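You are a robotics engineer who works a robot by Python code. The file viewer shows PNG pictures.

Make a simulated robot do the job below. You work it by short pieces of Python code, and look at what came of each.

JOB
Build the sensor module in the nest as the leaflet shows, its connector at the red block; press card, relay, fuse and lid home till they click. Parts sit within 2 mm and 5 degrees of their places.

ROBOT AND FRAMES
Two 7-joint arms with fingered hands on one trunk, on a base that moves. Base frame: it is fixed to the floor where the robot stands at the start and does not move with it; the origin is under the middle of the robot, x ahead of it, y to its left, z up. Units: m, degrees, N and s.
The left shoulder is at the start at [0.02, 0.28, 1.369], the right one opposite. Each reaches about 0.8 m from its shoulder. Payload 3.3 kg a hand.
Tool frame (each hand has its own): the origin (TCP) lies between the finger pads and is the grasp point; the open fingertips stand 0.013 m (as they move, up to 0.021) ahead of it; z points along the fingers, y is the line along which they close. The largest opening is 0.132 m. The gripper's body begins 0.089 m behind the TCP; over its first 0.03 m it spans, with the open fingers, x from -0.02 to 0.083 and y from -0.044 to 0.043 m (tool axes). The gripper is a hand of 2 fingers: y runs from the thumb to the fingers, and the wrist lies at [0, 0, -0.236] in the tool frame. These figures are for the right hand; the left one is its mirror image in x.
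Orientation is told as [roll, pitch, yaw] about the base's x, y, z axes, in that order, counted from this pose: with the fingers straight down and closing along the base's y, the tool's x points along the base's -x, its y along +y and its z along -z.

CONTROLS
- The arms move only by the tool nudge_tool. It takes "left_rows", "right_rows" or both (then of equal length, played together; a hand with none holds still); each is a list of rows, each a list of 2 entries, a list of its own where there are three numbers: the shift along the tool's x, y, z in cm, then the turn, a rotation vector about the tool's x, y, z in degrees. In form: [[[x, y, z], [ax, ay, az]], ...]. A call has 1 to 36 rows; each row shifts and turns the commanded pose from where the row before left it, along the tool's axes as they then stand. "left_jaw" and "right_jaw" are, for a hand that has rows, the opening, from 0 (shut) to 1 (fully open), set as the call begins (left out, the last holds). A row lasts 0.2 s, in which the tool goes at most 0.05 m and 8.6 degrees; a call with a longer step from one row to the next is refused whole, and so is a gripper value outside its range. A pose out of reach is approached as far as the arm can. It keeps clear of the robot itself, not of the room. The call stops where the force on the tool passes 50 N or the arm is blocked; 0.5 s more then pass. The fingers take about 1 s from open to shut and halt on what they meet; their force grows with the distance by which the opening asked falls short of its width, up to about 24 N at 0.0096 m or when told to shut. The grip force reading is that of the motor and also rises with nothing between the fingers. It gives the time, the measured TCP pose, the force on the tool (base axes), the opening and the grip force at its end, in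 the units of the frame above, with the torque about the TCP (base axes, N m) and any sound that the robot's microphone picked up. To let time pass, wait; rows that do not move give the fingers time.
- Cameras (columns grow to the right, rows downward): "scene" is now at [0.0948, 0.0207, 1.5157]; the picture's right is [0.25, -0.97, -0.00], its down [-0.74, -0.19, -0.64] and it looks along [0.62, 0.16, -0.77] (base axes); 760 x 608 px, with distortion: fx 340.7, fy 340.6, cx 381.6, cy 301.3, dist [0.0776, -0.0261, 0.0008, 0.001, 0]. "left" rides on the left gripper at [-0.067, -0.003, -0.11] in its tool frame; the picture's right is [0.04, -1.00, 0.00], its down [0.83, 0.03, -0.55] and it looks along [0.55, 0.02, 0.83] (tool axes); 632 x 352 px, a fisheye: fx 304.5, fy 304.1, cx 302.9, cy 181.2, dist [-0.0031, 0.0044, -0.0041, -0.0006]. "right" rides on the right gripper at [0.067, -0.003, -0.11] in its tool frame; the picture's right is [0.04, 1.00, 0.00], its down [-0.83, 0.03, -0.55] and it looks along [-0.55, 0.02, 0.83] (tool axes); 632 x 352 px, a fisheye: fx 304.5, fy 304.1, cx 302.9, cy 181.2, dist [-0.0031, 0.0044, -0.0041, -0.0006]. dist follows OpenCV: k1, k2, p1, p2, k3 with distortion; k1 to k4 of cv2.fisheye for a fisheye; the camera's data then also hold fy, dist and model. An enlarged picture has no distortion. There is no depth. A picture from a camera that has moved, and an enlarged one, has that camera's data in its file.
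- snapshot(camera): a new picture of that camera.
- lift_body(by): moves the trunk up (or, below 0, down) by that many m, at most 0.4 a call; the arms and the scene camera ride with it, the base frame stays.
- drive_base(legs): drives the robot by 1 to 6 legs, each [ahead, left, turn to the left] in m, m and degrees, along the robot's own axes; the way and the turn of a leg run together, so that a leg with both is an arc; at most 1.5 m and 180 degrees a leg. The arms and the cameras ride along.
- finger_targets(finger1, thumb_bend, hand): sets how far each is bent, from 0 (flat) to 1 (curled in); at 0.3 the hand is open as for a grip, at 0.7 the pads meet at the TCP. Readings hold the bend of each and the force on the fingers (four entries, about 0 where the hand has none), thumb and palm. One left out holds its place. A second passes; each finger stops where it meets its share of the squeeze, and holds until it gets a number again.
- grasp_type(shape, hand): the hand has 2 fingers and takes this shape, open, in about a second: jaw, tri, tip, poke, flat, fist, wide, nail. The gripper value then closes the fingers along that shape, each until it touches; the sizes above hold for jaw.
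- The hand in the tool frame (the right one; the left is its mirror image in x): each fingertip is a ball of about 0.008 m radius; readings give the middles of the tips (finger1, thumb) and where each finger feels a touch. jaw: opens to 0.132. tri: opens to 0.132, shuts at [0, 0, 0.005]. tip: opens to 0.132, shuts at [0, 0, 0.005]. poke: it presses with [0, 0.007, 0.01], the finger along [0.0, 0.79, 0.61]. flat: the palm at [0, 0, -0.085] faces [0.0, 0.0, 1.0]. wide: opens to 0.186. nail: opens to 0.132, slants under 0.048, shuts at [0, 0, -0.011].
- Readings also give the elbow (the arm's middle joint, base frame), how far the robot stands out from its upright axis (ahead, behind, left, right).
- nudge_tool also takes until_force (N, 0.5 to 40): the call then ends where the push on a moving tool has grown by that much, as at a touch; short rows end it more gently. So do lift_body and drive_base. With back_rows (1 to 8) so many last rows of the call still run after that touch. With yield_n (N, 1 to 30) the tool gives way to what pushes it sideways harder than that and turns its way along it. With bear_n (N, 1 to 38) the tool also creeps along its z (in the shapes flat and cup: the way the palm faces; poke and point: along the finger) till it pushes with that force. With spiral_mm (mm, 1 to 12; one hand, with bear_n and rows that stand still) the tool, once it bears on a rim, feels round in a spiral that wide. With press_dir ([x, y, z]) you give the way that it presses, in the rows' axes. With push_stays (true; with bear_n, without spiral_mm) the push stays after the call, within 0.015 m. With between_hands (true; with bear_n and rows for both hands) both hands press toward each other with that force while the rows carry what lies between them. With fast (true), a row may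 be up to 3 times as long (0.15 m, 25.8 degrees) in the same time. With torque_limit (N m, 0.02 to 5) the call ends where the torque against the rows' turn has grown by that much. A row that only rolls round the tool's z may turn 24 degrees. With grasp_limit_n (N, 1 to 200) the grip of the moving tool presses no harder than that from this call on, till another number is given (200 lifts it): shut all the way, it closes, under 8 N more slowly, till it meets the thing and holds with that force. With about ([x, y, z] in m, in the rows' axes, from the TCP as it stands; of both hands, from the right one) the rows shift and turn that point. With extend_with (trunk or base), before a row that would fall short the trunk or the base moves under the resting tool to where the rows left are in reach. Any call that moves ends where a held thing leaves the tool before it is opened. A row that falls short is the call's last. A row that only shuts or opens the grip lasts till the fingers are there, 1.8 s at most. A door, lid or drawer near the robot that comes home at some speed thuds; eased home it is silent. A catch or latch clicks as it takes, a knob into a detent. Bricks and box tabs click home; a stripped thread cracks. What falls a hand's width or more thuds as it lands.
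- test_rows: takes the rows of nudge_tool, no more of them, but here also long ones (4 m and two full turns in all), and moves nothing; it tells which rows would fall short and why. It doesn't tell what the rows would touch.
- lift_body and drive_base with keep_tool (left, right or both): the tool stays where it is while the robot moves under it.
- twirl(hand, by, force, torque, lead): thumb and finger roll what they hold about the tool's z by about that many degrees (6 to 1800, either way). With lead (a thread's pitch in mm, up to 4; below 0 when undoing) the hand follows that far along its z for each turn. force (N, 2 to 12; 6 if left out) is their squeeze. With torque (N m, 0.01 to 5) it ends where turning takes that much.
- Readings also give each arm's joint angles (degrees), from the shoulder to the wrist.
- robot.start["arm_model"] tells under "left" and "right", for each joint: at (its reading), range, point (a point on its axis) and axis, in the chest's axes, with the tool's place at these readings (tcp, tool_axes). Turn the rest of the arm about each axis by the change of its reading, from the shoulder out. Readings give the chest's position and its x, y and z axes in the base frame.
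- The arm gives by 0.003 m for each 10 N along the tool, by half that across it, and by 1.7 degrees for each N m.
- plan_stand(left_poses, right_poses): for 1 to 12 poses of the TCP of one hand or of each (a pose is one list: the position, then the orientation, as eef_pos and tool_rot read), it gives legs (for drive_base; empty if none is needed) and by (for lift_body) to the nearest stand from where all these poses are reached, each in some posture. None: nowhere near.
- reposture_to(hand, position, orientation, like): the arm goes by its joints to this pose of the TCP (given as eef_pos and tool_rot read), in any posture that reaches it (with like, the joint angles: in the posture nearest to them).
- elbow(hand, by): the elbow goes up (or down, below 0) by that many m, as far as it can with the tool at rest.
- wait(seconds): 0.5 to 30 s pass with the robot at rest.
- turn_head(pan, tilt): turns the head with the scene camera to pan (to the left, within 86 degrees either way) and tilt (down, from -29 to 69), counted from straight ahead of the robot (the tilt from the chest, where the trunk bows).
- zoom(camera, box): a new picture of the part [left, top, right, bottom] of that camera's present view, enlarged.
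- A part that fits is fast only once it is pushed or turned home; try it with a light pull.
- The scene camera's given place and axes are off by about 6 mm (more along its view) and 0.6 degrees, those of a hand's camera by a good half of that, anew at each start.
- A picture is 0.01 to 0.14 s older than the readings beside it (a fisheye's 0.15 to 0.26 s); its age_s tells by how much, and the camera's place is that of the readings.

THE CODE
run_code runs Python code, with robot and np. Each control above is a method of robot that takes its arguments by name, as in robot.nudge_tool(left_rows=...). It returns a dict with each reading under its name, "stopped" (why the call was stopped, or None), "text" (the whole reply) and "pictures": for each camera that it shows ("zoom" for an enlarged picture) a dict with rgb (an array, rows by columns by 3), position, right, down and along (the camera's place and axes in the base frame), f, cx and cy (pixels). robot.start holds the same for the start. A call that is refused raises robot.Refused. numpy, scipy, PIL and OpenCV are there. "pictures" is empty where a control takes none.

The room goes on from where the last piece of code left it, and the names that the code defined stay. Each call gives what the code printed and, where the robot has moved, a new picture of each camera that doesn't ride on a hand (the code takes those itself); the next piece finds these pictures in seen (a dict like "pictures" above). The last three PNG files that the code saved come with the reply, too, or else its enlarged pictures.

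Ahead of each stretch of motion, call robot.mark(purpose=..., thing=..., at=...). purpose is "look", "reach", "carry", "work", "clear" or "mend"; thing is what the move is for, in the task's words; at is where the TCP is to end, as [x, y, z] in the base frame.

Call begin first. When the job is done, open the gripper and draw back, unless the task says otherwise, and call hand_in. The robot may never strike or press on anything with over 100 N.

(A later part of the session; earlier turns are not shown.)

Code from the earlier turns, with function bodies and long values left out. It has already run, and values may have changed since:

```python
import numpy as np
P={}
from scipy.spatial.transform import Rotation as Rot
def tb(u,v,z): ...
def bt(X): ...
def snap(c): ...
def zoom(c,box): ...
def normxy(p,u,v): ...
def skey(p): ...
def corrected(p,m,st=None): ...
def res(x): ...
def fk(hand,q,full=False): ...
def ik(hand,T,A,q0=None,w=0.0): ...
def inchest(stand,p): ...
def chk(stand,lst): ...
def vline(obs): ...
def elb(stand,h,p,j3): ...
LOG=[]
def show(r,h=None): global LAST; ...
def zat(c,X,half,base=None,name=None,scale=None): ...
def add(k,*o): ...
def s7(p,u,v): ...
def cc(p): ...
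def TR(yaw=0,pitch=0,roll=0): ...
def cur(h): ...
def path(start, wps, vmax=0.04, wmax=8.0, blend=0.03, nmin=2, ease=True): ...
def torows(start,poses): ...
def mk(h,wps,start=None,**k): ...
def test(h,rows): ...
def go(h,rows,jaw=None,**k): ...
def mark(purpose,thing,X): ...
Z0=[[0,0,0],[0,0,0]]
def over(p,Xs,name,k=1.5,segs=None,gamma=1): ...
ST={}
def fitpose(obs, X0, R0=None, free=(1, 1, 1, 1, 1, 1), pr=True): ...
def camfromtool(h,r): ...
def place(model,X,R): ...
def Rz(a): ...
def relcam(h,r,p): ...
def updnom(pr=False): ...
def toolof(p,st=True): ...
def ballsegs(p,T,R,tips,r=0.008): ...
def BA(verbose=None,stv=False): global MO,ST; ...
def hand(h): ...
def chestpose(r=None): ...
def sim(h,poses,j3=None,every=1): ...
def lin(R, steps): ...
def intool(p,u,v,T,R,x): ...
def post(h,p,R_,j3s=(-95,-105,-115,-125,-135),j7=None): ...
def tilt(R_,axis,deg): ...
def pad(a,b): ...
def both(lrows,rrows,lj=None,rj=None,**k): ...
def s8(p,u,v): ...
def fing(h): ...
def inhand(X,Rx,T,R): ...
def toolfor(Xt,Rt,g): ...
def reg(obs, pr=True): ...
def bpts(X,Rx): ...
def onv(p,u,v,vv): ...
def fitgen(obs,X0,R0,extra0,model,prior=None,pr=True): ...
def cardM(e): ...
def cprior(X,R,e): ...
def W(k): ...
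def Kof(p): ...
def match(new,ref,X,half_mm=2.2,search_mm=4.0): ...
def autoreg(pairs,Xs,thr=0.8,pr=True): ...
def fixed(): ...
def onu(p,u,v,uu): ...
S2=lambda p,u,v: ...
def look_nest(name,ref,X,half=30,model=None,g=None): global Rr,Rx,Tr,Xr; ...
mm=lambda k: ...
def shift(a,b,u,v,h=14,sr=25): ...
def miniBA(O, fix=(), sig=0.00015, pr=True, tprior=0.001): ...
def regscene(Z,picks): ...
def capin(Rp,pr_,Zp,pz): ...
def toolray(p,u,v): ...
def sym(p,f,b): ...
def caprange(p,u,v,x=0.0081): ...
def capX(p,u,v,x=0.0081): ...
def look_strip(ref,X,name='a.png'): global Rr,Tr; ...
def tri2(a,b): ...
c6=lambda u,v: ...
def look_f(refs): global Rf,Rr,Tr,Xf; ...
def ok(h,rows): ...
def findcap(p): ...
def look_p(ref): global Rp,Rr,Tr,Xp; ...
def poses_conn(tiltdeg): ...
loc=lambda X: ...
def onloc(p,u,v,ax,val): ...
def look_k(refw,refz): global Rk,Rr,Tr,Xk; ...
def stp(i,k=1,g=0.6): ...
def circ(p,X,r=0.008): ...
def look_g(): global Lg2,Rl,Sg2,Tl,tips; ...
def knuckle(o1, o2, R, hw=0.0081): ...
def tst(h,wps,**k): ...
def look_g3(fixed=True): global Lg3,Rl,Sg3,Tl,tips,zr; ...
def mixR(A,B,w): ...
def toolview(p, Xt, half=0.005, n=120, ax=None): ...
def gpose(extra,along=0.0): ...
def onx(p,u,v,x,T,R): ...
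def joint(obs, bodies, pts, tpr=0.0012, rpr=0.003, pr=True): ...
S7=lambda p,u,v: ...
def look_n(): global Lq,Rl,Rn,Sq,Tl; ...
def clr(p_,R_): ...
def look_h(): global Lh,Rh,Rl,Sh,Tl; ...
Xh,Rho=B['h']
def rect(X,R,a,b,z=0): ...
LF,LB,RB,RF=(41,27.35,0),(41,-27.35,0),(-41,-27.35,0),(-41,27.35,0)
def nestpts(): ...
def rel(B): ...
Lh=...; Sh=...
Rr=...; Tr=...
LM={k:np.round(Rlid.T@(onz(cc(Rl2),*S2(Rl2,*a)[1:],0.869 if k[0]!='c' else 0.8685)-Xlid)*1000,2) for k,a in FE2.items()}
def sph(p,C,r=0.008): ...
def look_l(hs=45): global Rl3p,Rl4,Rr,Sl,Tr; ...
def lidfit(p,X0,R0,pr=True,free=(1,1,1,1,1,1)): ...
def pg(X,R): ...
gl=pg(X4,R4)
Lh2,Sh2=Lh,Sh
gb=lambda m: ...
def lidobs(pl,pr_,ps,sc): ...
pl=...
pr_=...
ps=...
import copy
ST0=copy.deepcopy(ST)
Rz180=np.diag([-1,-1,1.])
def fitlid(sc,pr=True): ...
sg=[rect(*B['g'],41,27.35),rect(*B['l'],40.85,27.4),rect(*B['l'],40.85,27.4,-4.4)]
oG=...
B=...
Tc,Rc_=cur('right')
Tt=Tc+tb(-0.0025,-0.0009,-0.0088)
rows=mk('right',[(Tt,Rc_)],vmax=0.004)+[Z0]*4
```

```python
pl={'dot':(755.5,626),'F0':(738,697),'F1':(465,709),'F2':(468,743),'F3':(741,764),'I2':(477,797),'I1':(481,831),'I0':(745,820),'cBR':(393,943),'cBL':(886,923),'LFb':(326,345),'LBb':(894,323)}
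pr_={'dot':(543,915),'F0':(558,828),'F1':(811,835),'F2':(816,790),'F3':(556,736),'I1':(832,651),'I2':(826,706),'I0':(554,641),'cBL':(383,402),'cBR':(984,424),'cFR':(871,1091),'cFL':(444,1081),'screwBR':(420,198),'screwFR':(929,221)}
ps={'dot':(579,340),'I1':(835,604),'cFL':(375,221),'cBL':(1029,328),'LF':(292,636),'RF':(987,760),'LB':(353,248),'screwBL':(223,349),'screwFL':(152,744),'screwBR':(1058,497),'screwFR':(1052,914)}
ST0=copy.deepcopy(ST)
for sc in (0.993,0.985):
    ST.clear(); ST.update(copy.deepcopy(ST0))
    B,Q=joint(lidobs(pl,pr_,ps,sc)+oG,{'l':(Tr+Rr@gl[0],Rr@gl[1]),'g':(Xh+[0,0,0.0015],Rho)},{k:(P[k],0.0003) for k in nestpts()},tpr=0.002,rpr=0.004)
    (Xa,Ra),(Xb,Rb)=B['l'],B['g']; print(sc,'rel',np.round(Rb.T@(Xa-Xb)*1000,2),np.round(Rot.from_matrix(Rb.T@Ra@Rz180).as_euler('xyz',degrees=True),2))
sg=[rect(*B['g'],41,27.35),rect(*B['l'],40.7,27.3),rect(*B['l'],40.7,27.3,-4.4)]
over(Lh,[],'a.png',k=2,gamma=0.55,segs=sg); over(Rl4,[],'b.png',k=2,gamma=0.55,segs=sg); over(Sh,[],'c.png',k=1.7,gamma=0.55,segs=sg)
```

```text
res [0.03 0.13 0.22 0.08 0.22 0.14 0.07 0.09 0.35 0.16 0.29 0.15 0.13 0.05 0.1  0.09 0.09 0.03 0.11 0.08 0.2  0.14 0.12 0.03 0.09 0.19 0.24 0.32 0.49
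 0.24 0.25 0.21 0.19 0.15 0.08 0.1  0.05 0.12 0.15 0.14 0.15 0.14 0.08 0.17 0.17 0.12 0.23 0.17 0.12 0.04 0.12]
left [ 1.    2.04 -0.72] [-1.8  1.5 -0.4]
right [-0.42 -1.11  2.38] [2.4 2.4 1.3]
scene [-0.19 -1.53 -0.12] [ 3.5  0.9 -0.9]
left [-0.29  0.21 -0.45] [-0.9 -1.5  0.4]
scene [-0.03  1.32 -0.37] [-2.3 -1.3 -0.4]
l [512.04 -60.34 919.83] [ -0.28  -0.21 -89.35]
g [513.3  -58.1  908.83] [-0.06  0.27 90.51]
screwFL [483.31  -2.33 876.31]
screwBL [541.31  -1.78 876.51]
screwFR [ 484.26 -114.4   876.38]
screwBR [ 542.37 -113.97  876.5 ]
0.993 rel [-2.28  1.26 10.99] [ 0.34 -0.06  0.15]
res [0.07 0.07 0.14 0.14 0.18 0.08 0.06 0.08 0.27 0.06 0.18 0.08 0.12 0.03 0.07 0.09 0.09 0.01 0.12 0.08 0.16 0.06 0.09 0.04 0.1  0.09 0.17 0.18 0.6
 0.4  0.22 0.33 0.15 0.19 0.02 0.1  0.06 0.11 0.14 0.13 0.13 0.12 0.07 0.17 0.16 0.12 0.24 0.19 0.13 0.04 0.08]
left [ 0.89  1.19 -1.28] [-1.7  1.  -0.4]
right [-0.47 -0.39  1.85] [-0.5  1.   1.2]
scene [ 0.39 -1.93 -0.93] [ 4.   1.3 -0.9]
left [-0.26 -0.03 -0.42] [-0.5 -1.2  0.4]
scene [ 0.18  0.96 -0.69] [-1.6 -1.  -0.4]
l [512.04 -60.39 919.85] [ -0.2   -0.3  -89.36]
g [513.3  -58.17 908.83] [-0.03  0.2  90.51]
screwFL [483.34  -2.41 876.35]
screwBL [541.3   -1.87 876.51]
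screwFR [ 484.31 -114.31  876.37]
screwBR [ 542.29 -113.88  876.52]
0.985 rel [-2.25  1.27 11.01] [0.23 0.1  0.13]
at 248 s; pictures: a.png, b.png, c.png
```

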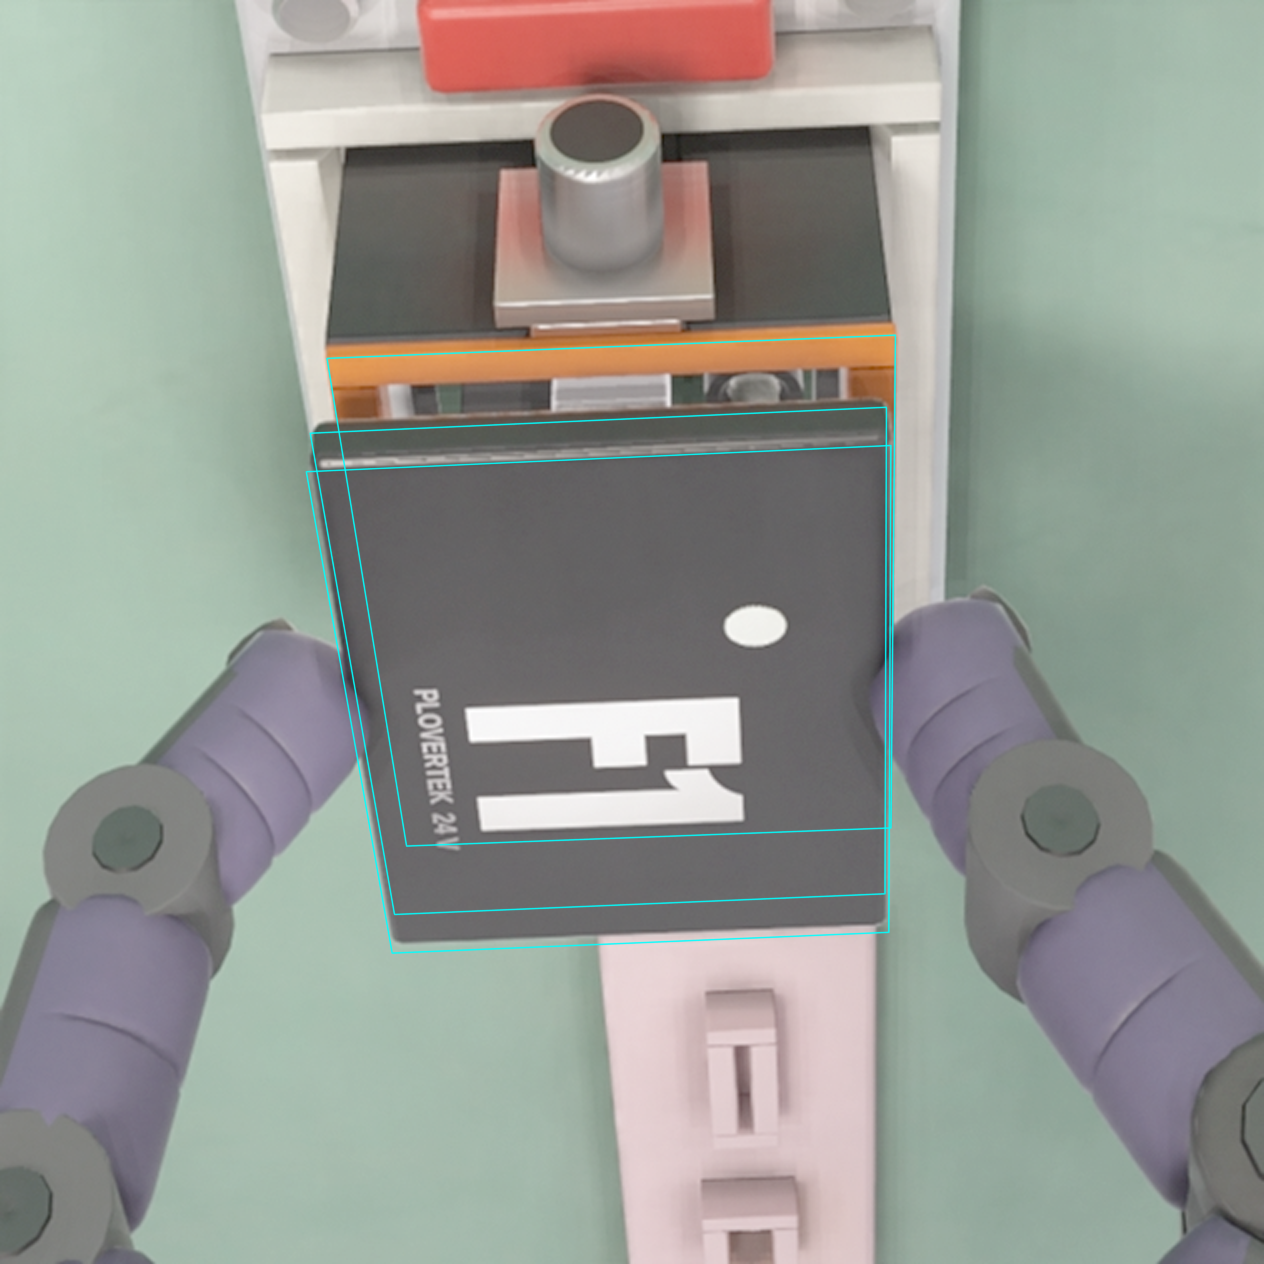

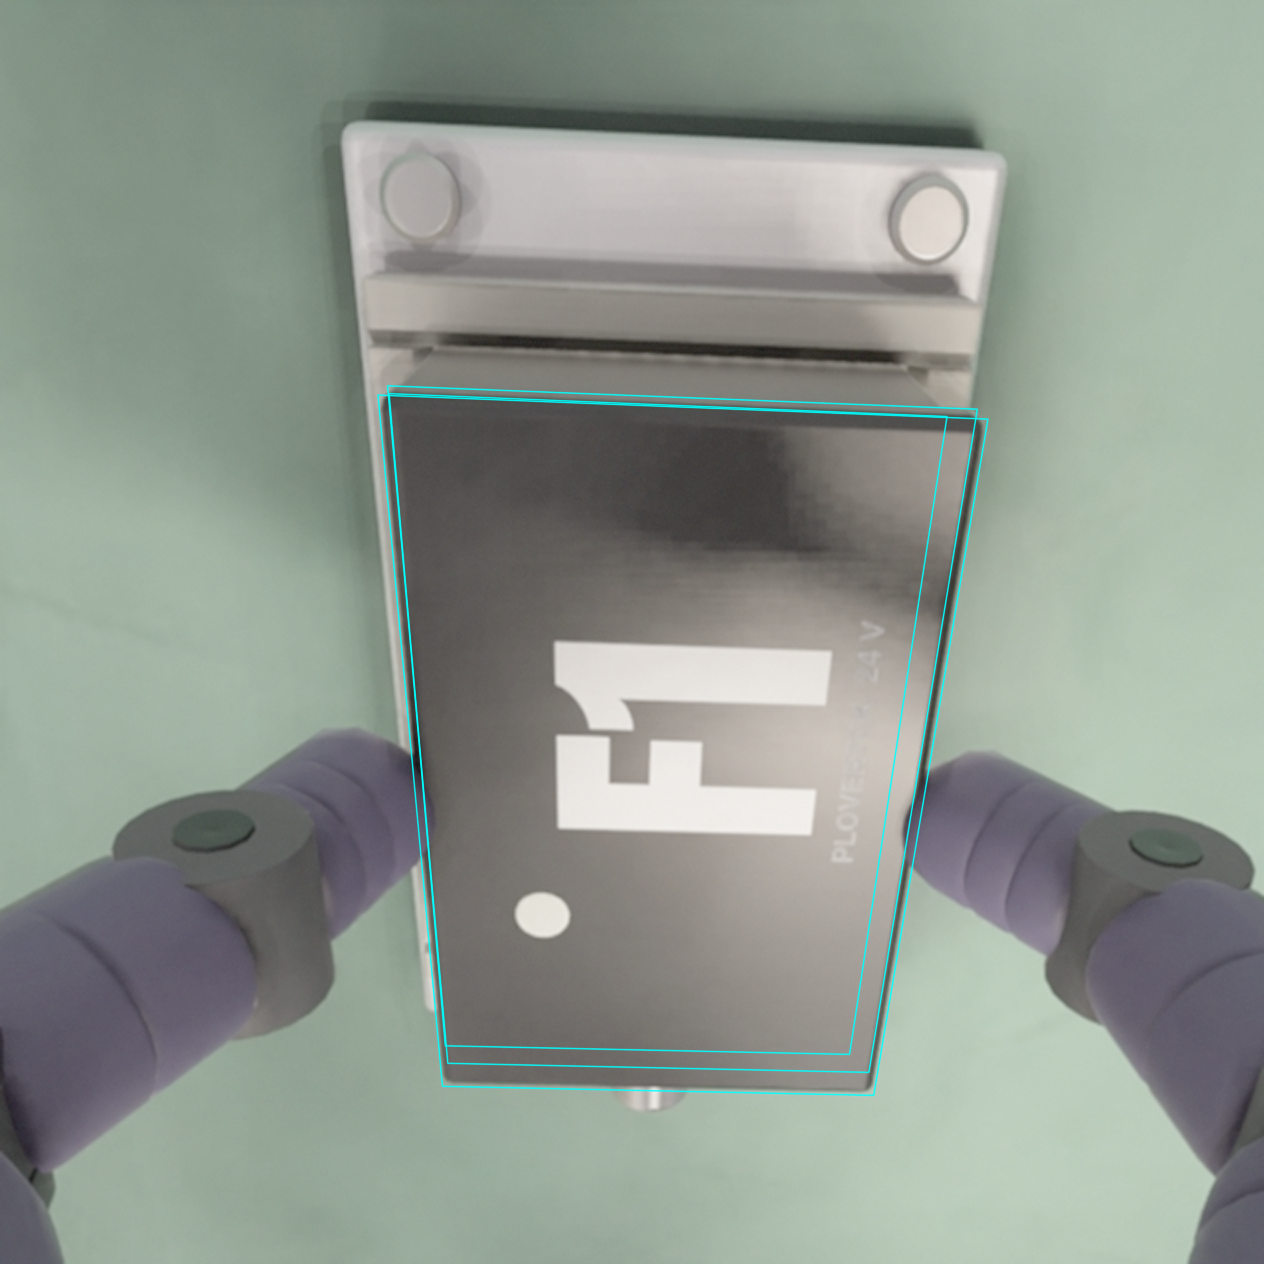

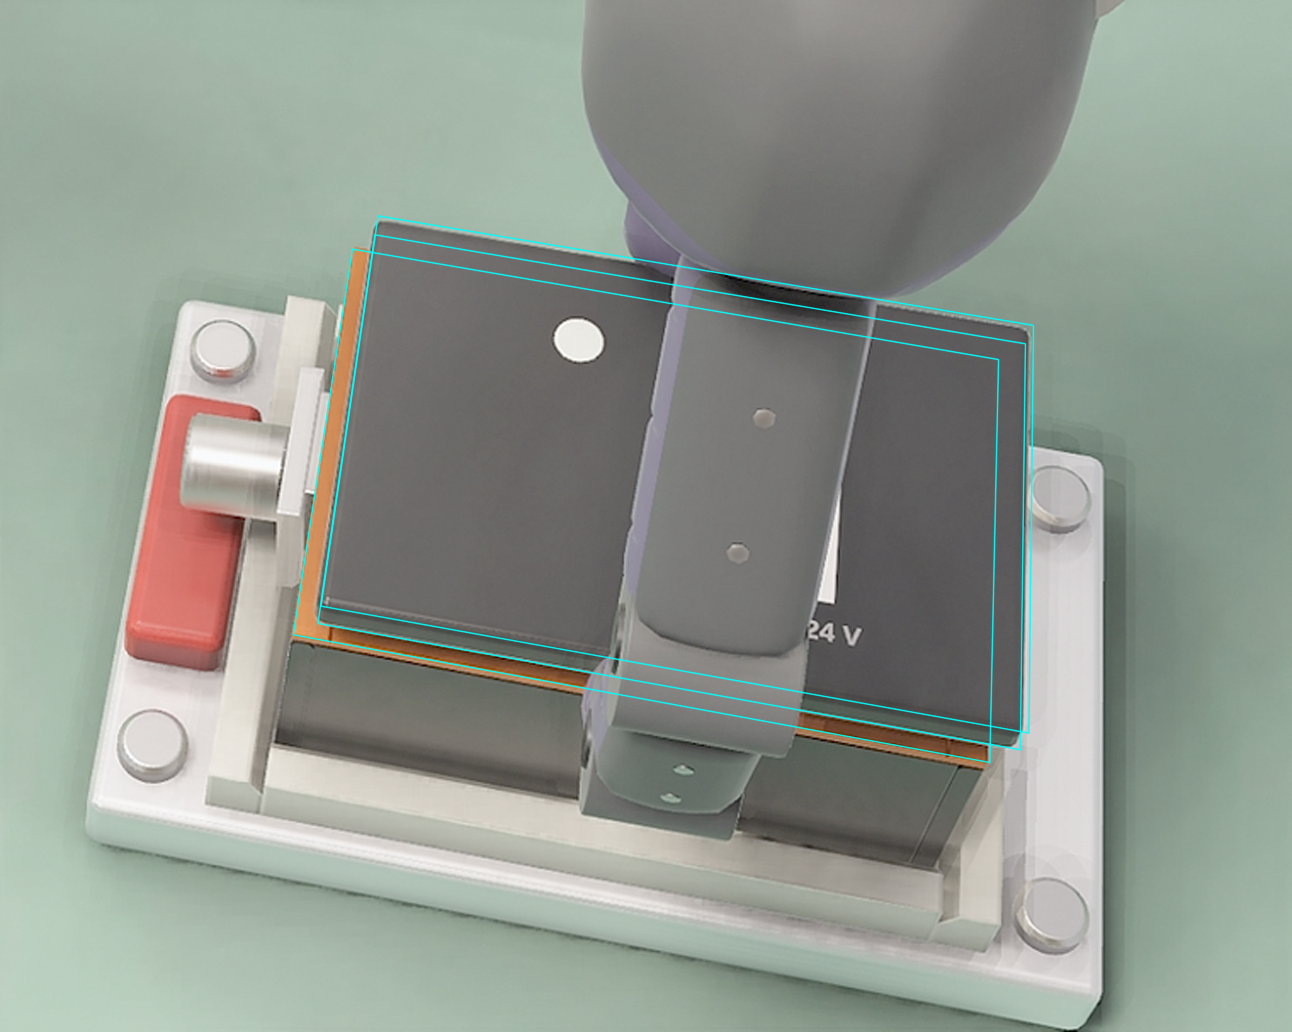

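```python
Tc,Rc_=cur('right')
rows=lin(Rc_,[(0.6,1.0,-0.4),(0.65,1.0,-0.5)])+[Z0]*4
if ok('right',rows):
    go('right',rows,until_force=3); fing('right')
    Lh1,Sh1,Rl4p=Lh,Sh,Rl4
    look_n2()
```

```text
6 rows: every row is in reach
t 249.7 stopped: None
  right tab [ 0.5151 -0.0551  0.9209] rot [ 0.7   0.6  90.75] F [0.4, -0.4, -0.4] M [0.0, -0.01, 0.0] w 0.0508 gf 6.0
    q [116.8, -10.7, -107.2, 88.0, -69.3, 25.8, 5.7] elbow [ 0.4502 -0.2489  1.2781] tips [[0.0004, 0.0361, 0.0052], [0.0, -0.0308, 0.0042]]
   ["right joints allow a turn about the tool's z of: [170.0, -70.0]", 'stops so far: 1']
   chest [ 0.1867 -0.0309  1.1649]
   fingers [5.2, 0.0, 0.0, 0.1, 5.3, 0.0] touch [[-0.0002, 0.0297, 0.0049], [-0.0005, -0.0249, 0.0044]] meanF [0.05, -0.01, -0.07]
tool [515.9558 -54.7224 922.3213] [179.2238  -0.7167 -89.4258]
at 250 s; pictures: scene, a.png, b.png, c.png
```

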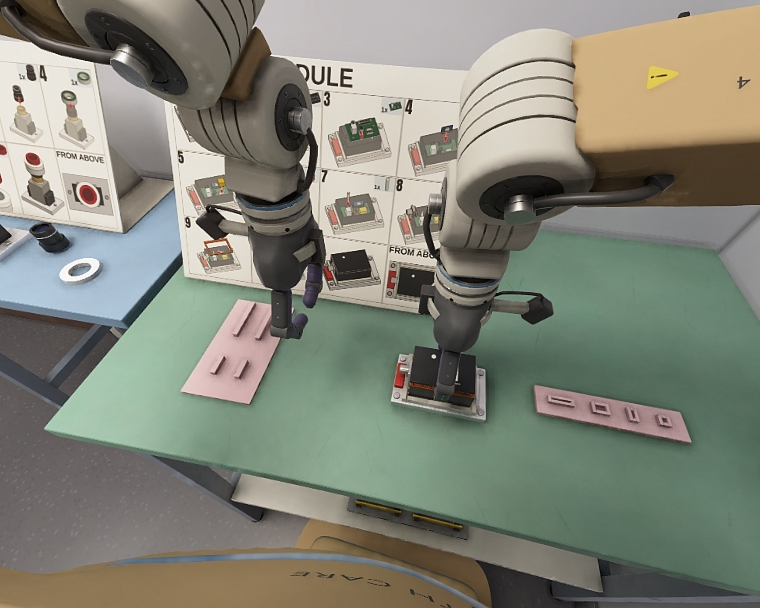

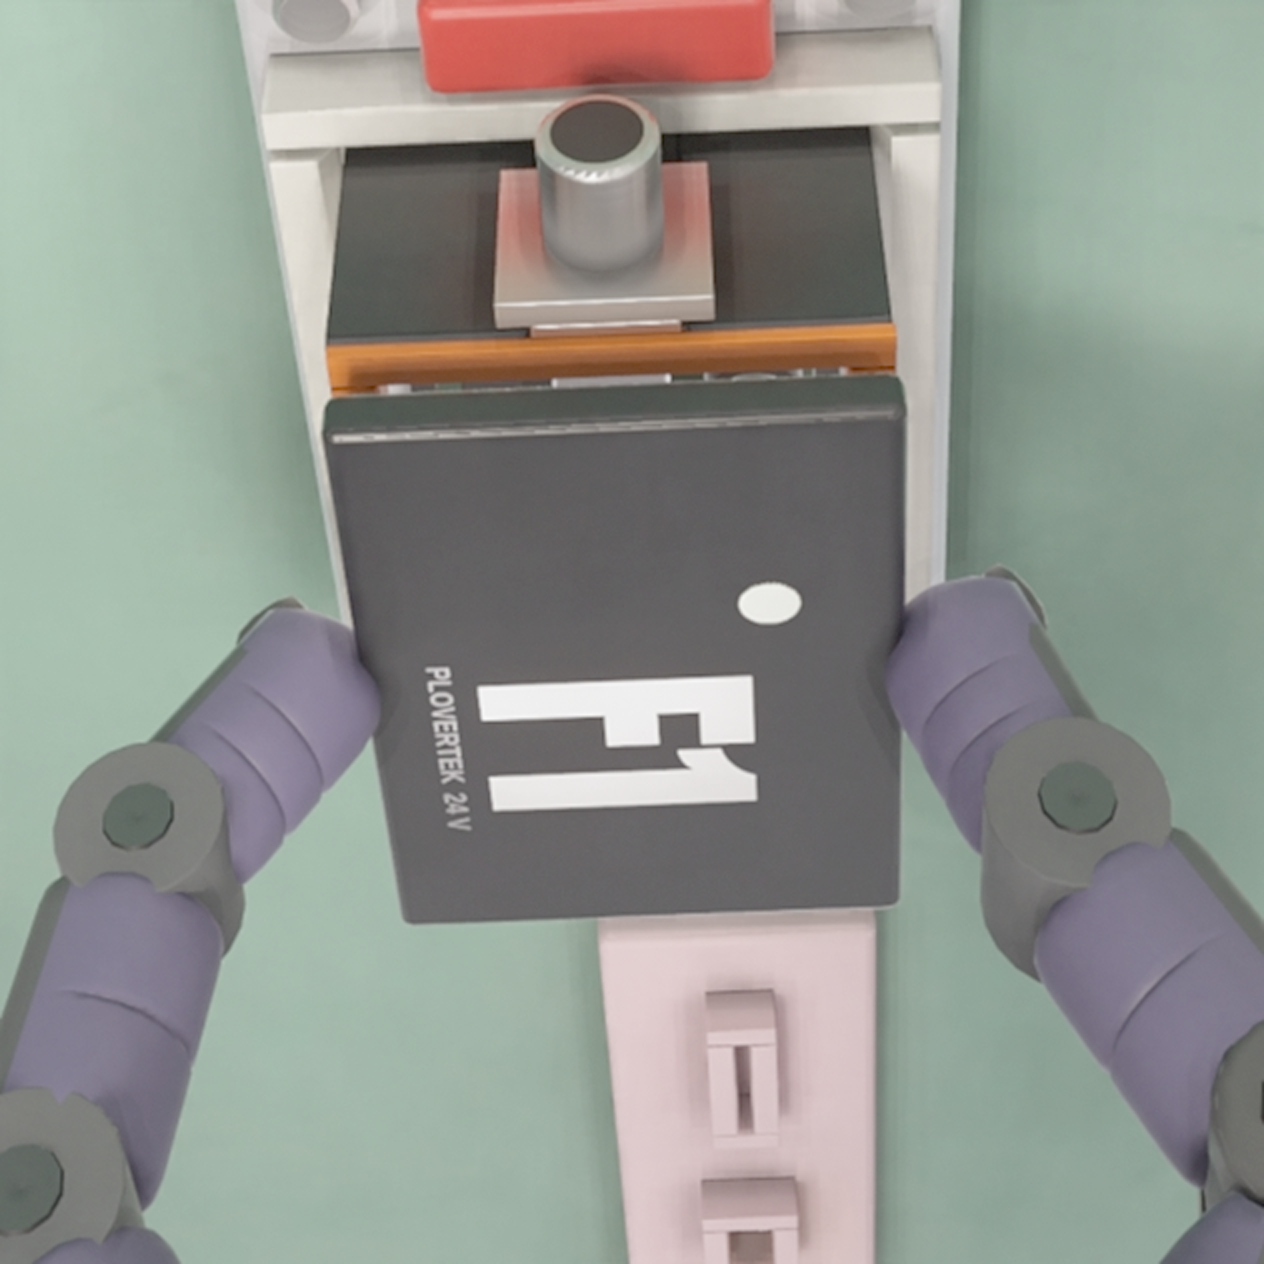

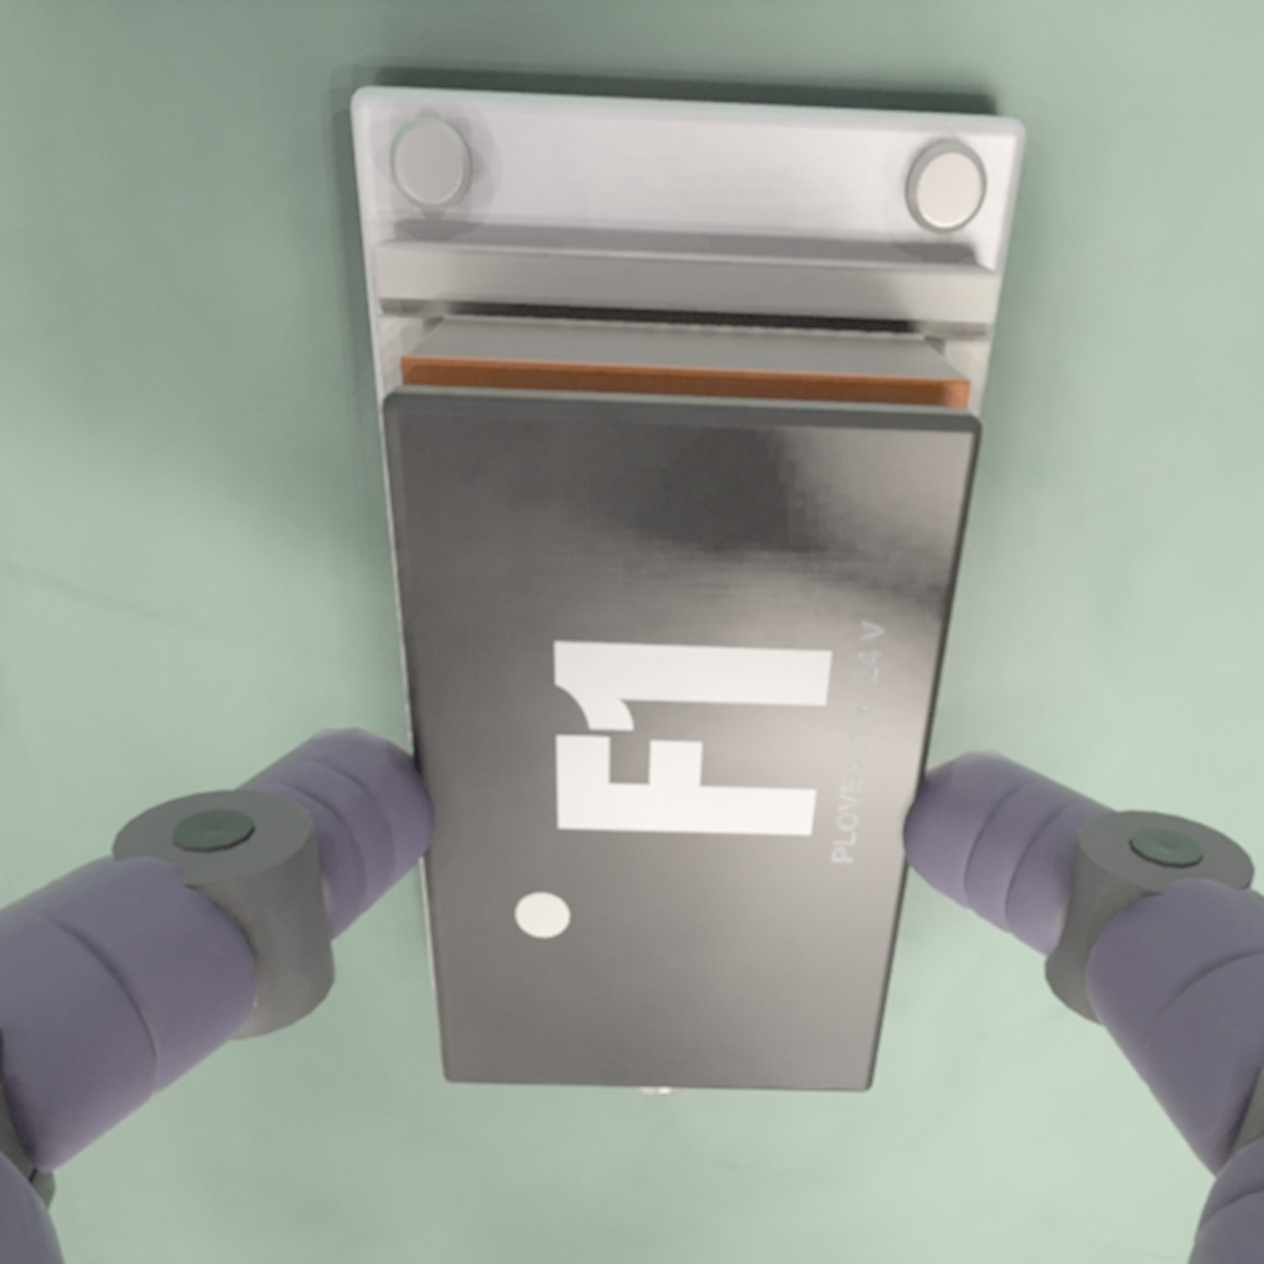

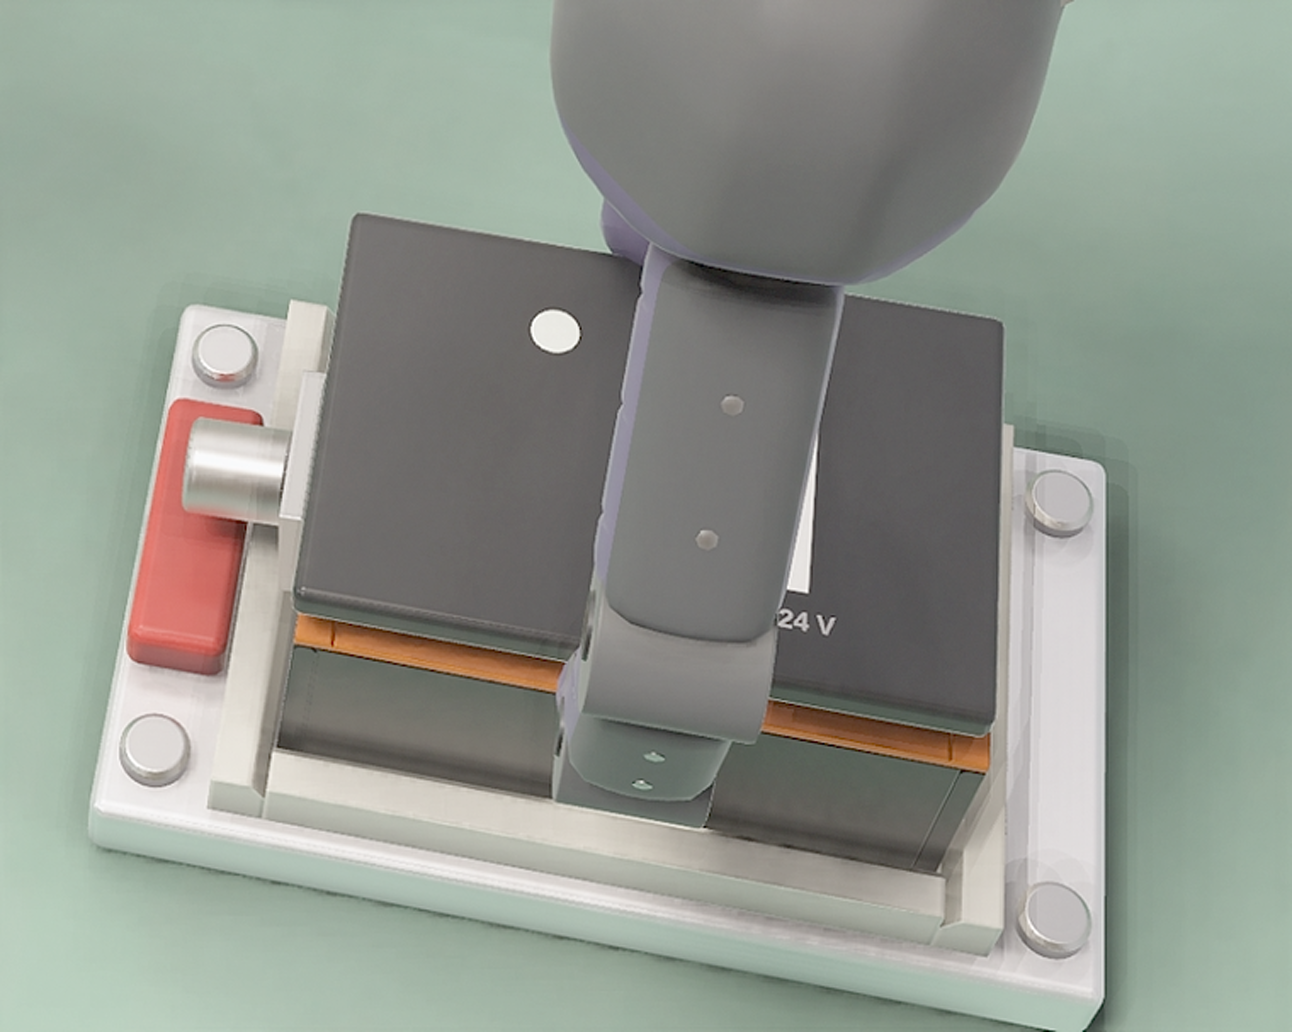

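```python
pl={'dot':(769.5,603.5),'F0':(752,675),'F1':(477,687),'F2':(480,722),'F3':(754,742),'I2':(489,776),'I1':(493,811),'I0':(757,800),'cBR':(403,924),'cBL':(899,905),'LFb':(326,346),'LBb':(894,324)}
pr_={'dot':(543,915),'F0':(558,828),'F1':(811,835),'F2':(816,790),'F3':(556,736),'I1':(832,651),'I2':(826,706),'I0':(554,641),'cBL':(383,402),'cBR':(984,424),'cFR':(871,1091),'cFL':(444,1081),'screwBR':(431,163),'screwFR':(947,188),'RBb':(402,356),'RFb':(969,380)}
ps={'dot':(555.5,331),'I1':(810,593),'cFL':(354,212),'cBL':(1003,321),'LF':(295,640),'RF':(989,764),'screwBL':(224,353),'screwFL':(154,749),'screwBR':(1060,502),'screwFR':(1055,919)}
def refit(sc=0.988):
    B,Q=joint(lidobs(pl,pr_,ps,sc)+oG,{'l':(Tr+Rr@gl[0],Rr@gl[1]),'g':(Xh+[0,0,0.0015],Rho)},{k:(P[k],0.0003) for k in nestpts()},tpr=0.002,rpr=0.004)
    (Xa,Ra),(Xb,Rb)=B['l'],B['g']; print(sc,'rel',np.round(Rb.T@(Xa-Xb)*1000,2),np.round(Rot.from_matrix(Rb.T@Ra@Rz180).as_euler('xyz',degrees=True),2)); return B
B=refit()
sg=[rect(*B['g'],41,27.35),rect(*B['l'],40.7,27.3),rect(*B['l'],40.7,27.3,-4.4)]
over(Lh,[],'a.png',k=2,gamma=0.55,segs=sg); over(Rl4,[],'b.png',k=2,gamma=0.55,segs=sg); over(Sh,[],'c.png',k=1.7,gamma=0.55,segs=sg)
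for r in LOG[-4:]: print(r['time_s'],np.round(bt(r['right_eef_pos'])*1000,1),r['right_joint angles'])
```

```text
res [0.05 0.08 0.14 0.14 0.11 0.14 0.11 0.13 0.29 0.05 0.18 0.12 0.14 0.06 0.11 0.09 0.11 0.05 0.1  0.06 0.19 0.18 0.14 0.07 0.08 0.11 0.17 0.27 0.22
 0.32 0.38 0.31 0.17 0.27 0.11 0.04 0.1  0.03 0.15 0.17 0.13 0.15 0.12 0.09 0.16 0.16 0.09 0.19 0.06 0.12 0.08 0.09]
left [ 0.86  1.27 -0.95] [-0.6  2.2  0.5]
right [ 0.29 -1.86  1.16] [3.6 2.8 1.3]
scene [-1.01  0.7   1.14] [-0.6 -1.9 -0.8]
left [-0.04  0.46 -0.29] [-1.6 -1.  -0.1]
scene [-0.17  0.38  0.08] [-0.7 -0.5 -0.2]
l [513.56 -57.22 919.35] [ -0.28  -0.16 -89.41]
g [513.27 -58.21 908.86] [ 0.05  0.38 90.47]
screwFL [483.32  -2.4  876.32]
screwBL [541.32  -1.77 876.58]
screwFR [ 484.33 -114.38  876.31]
screwBR [ 542.29 -113.94  876.47]
0.988 rel [ 0.92 -0.29 10.5 ] [ 0.23 -0.22  0.11]
240.8 [ 593.8 -457.4  883.4] [117.3, 41.0, -131.8, 83.4, -67.9, 21.5, -143.8]
246.6 [518.2 -56.2 931.1] [118.1, -10.4, -106.9, 87.5, -69.7, 27.3, 4.9]
248.3 [513.7 -59.  921.8] [116.9, -9.9, -107.1, 89.1, -69.3, 25.5, 6.0]
249.7 [515.1 -55.1 920.9] [116.8, -10.7, -107.2, 88.0, -69.3, 25.8, 5.7]
at 250 s; pictures: a.png, b.png, c.png
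```

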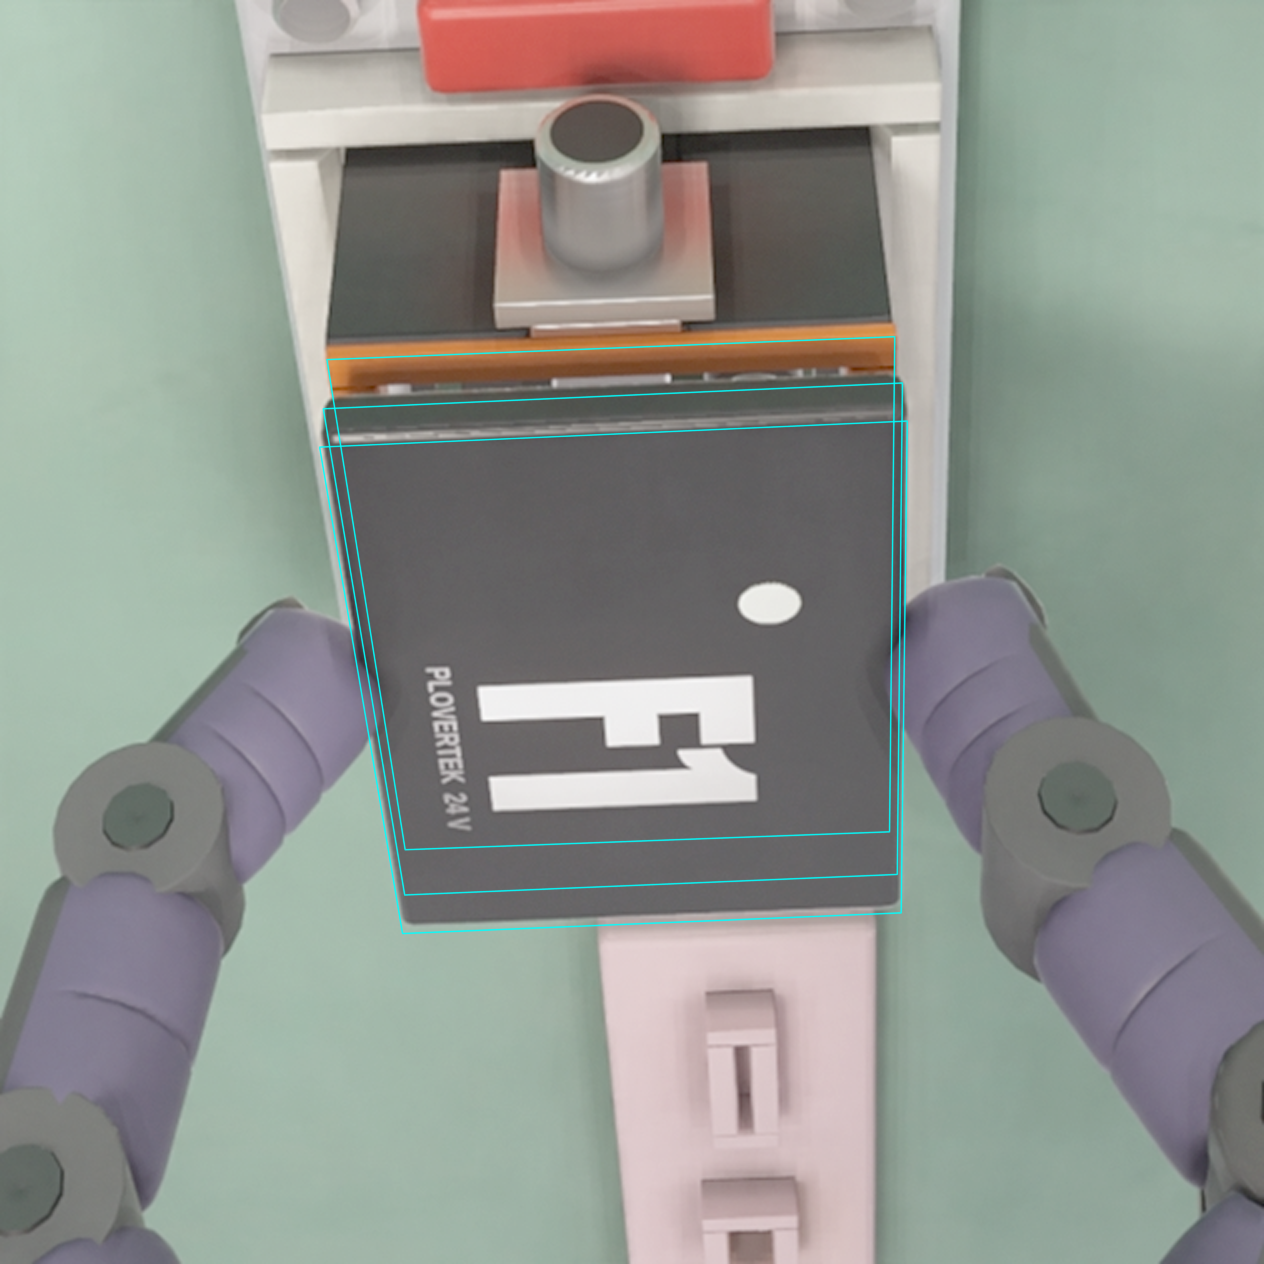

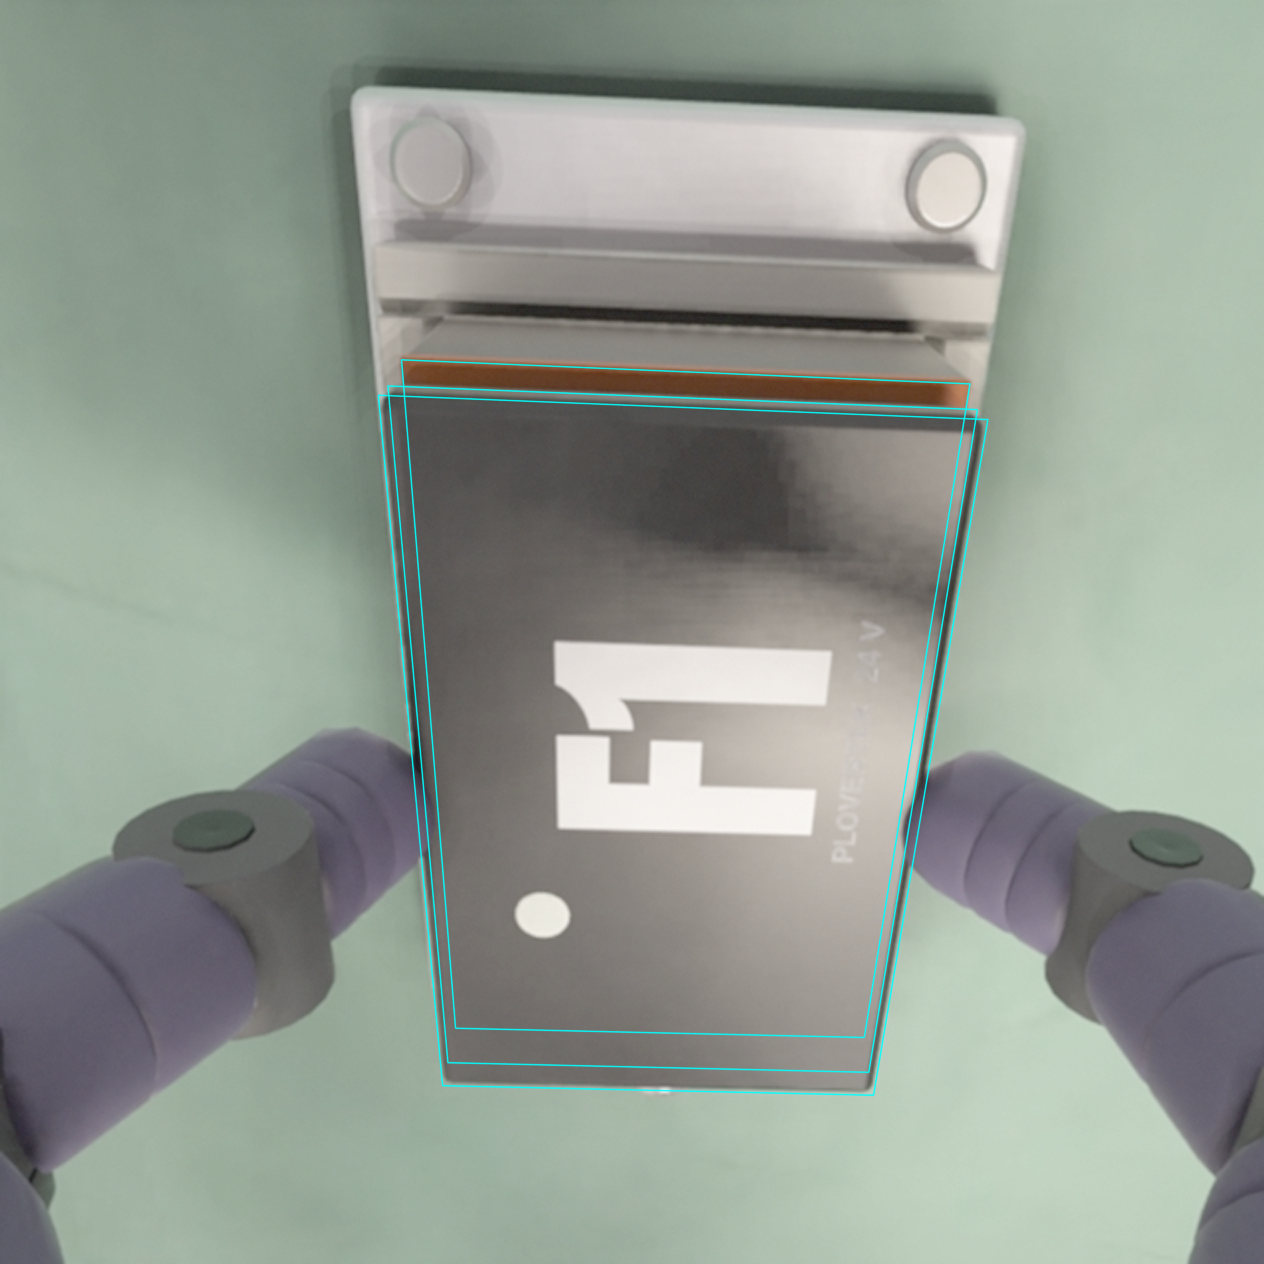

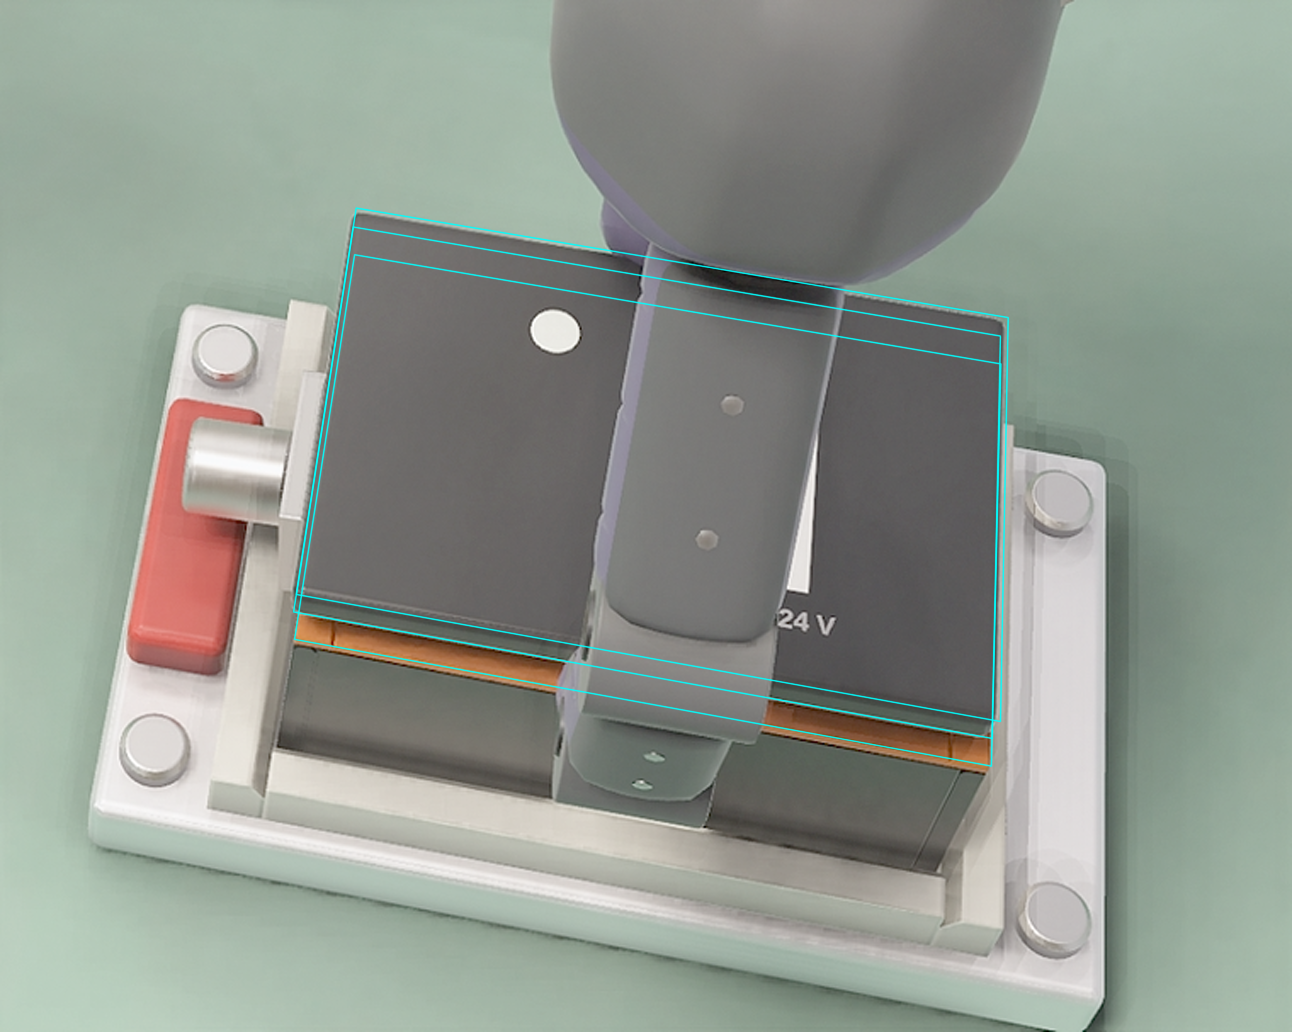

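```python
Tc,Rc_=cur('right')
rows=lin(Rc_,[(-0.1,-0.4,-0.8),(0,0,-0.8),(0,0,-0.7),(0,0,-0.7),(0,0,-0.7),(0,0,-0.7),(0,0,-0.6)])+[Z0]*3
if ok('right',rows):
    go('right',rows,until_force=2); fing('right')
    Lh1,Sh1,Rl4p=Lh,Sh,Rl4
    look_n2()
```

```text
10 rows: every row is in reach
t 251.8 stopped: stopped in row 8 (right hand): the force on the tool changed by as much as was asked; the commanded pose now lies on the row's line, as far along as the tool got
  right tab [ 0.5152 -0.0567  0.9173] rot [ 0.7   0.6  90.75] F [-0.4, 1.6, 1.5] M [0.01, 0.0, 0.0] w 0.0508 gf 6.3
    q [116.3, -10.5, -107.5, 88.3, -69.0, 25.2, 5.7] elbow [ 0.4481 -0.2473  1.275 ] tips [[0.0004, 0.0361, 0.0052], [0.0, -0.0308, 0.0042]]
   ["right joints allow a turn about the tool's z of: [170.0, -90.0]", 'stops so far: 1', "stopped in row 8 (right hand): the force on the tool changed by as much as was asked; the commanded pose now lies on the row's line, as far along as the tool got"]
   chest [ 0.1866 -0.0309  1.165 ]
   fingers [5.9, 0.1, 0.0, 0.1, 5.6, 0.0] touch [[0.0002, 0.0301, 0.0045], [0.0003, -0.0252, 0.0038]] meanF None
tool [515.8117 -56.1008 919.1623] [179.1469  -0.6863 -89.3568]
at 252 s; pictures: scene, a.png, b.png, c.png
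```

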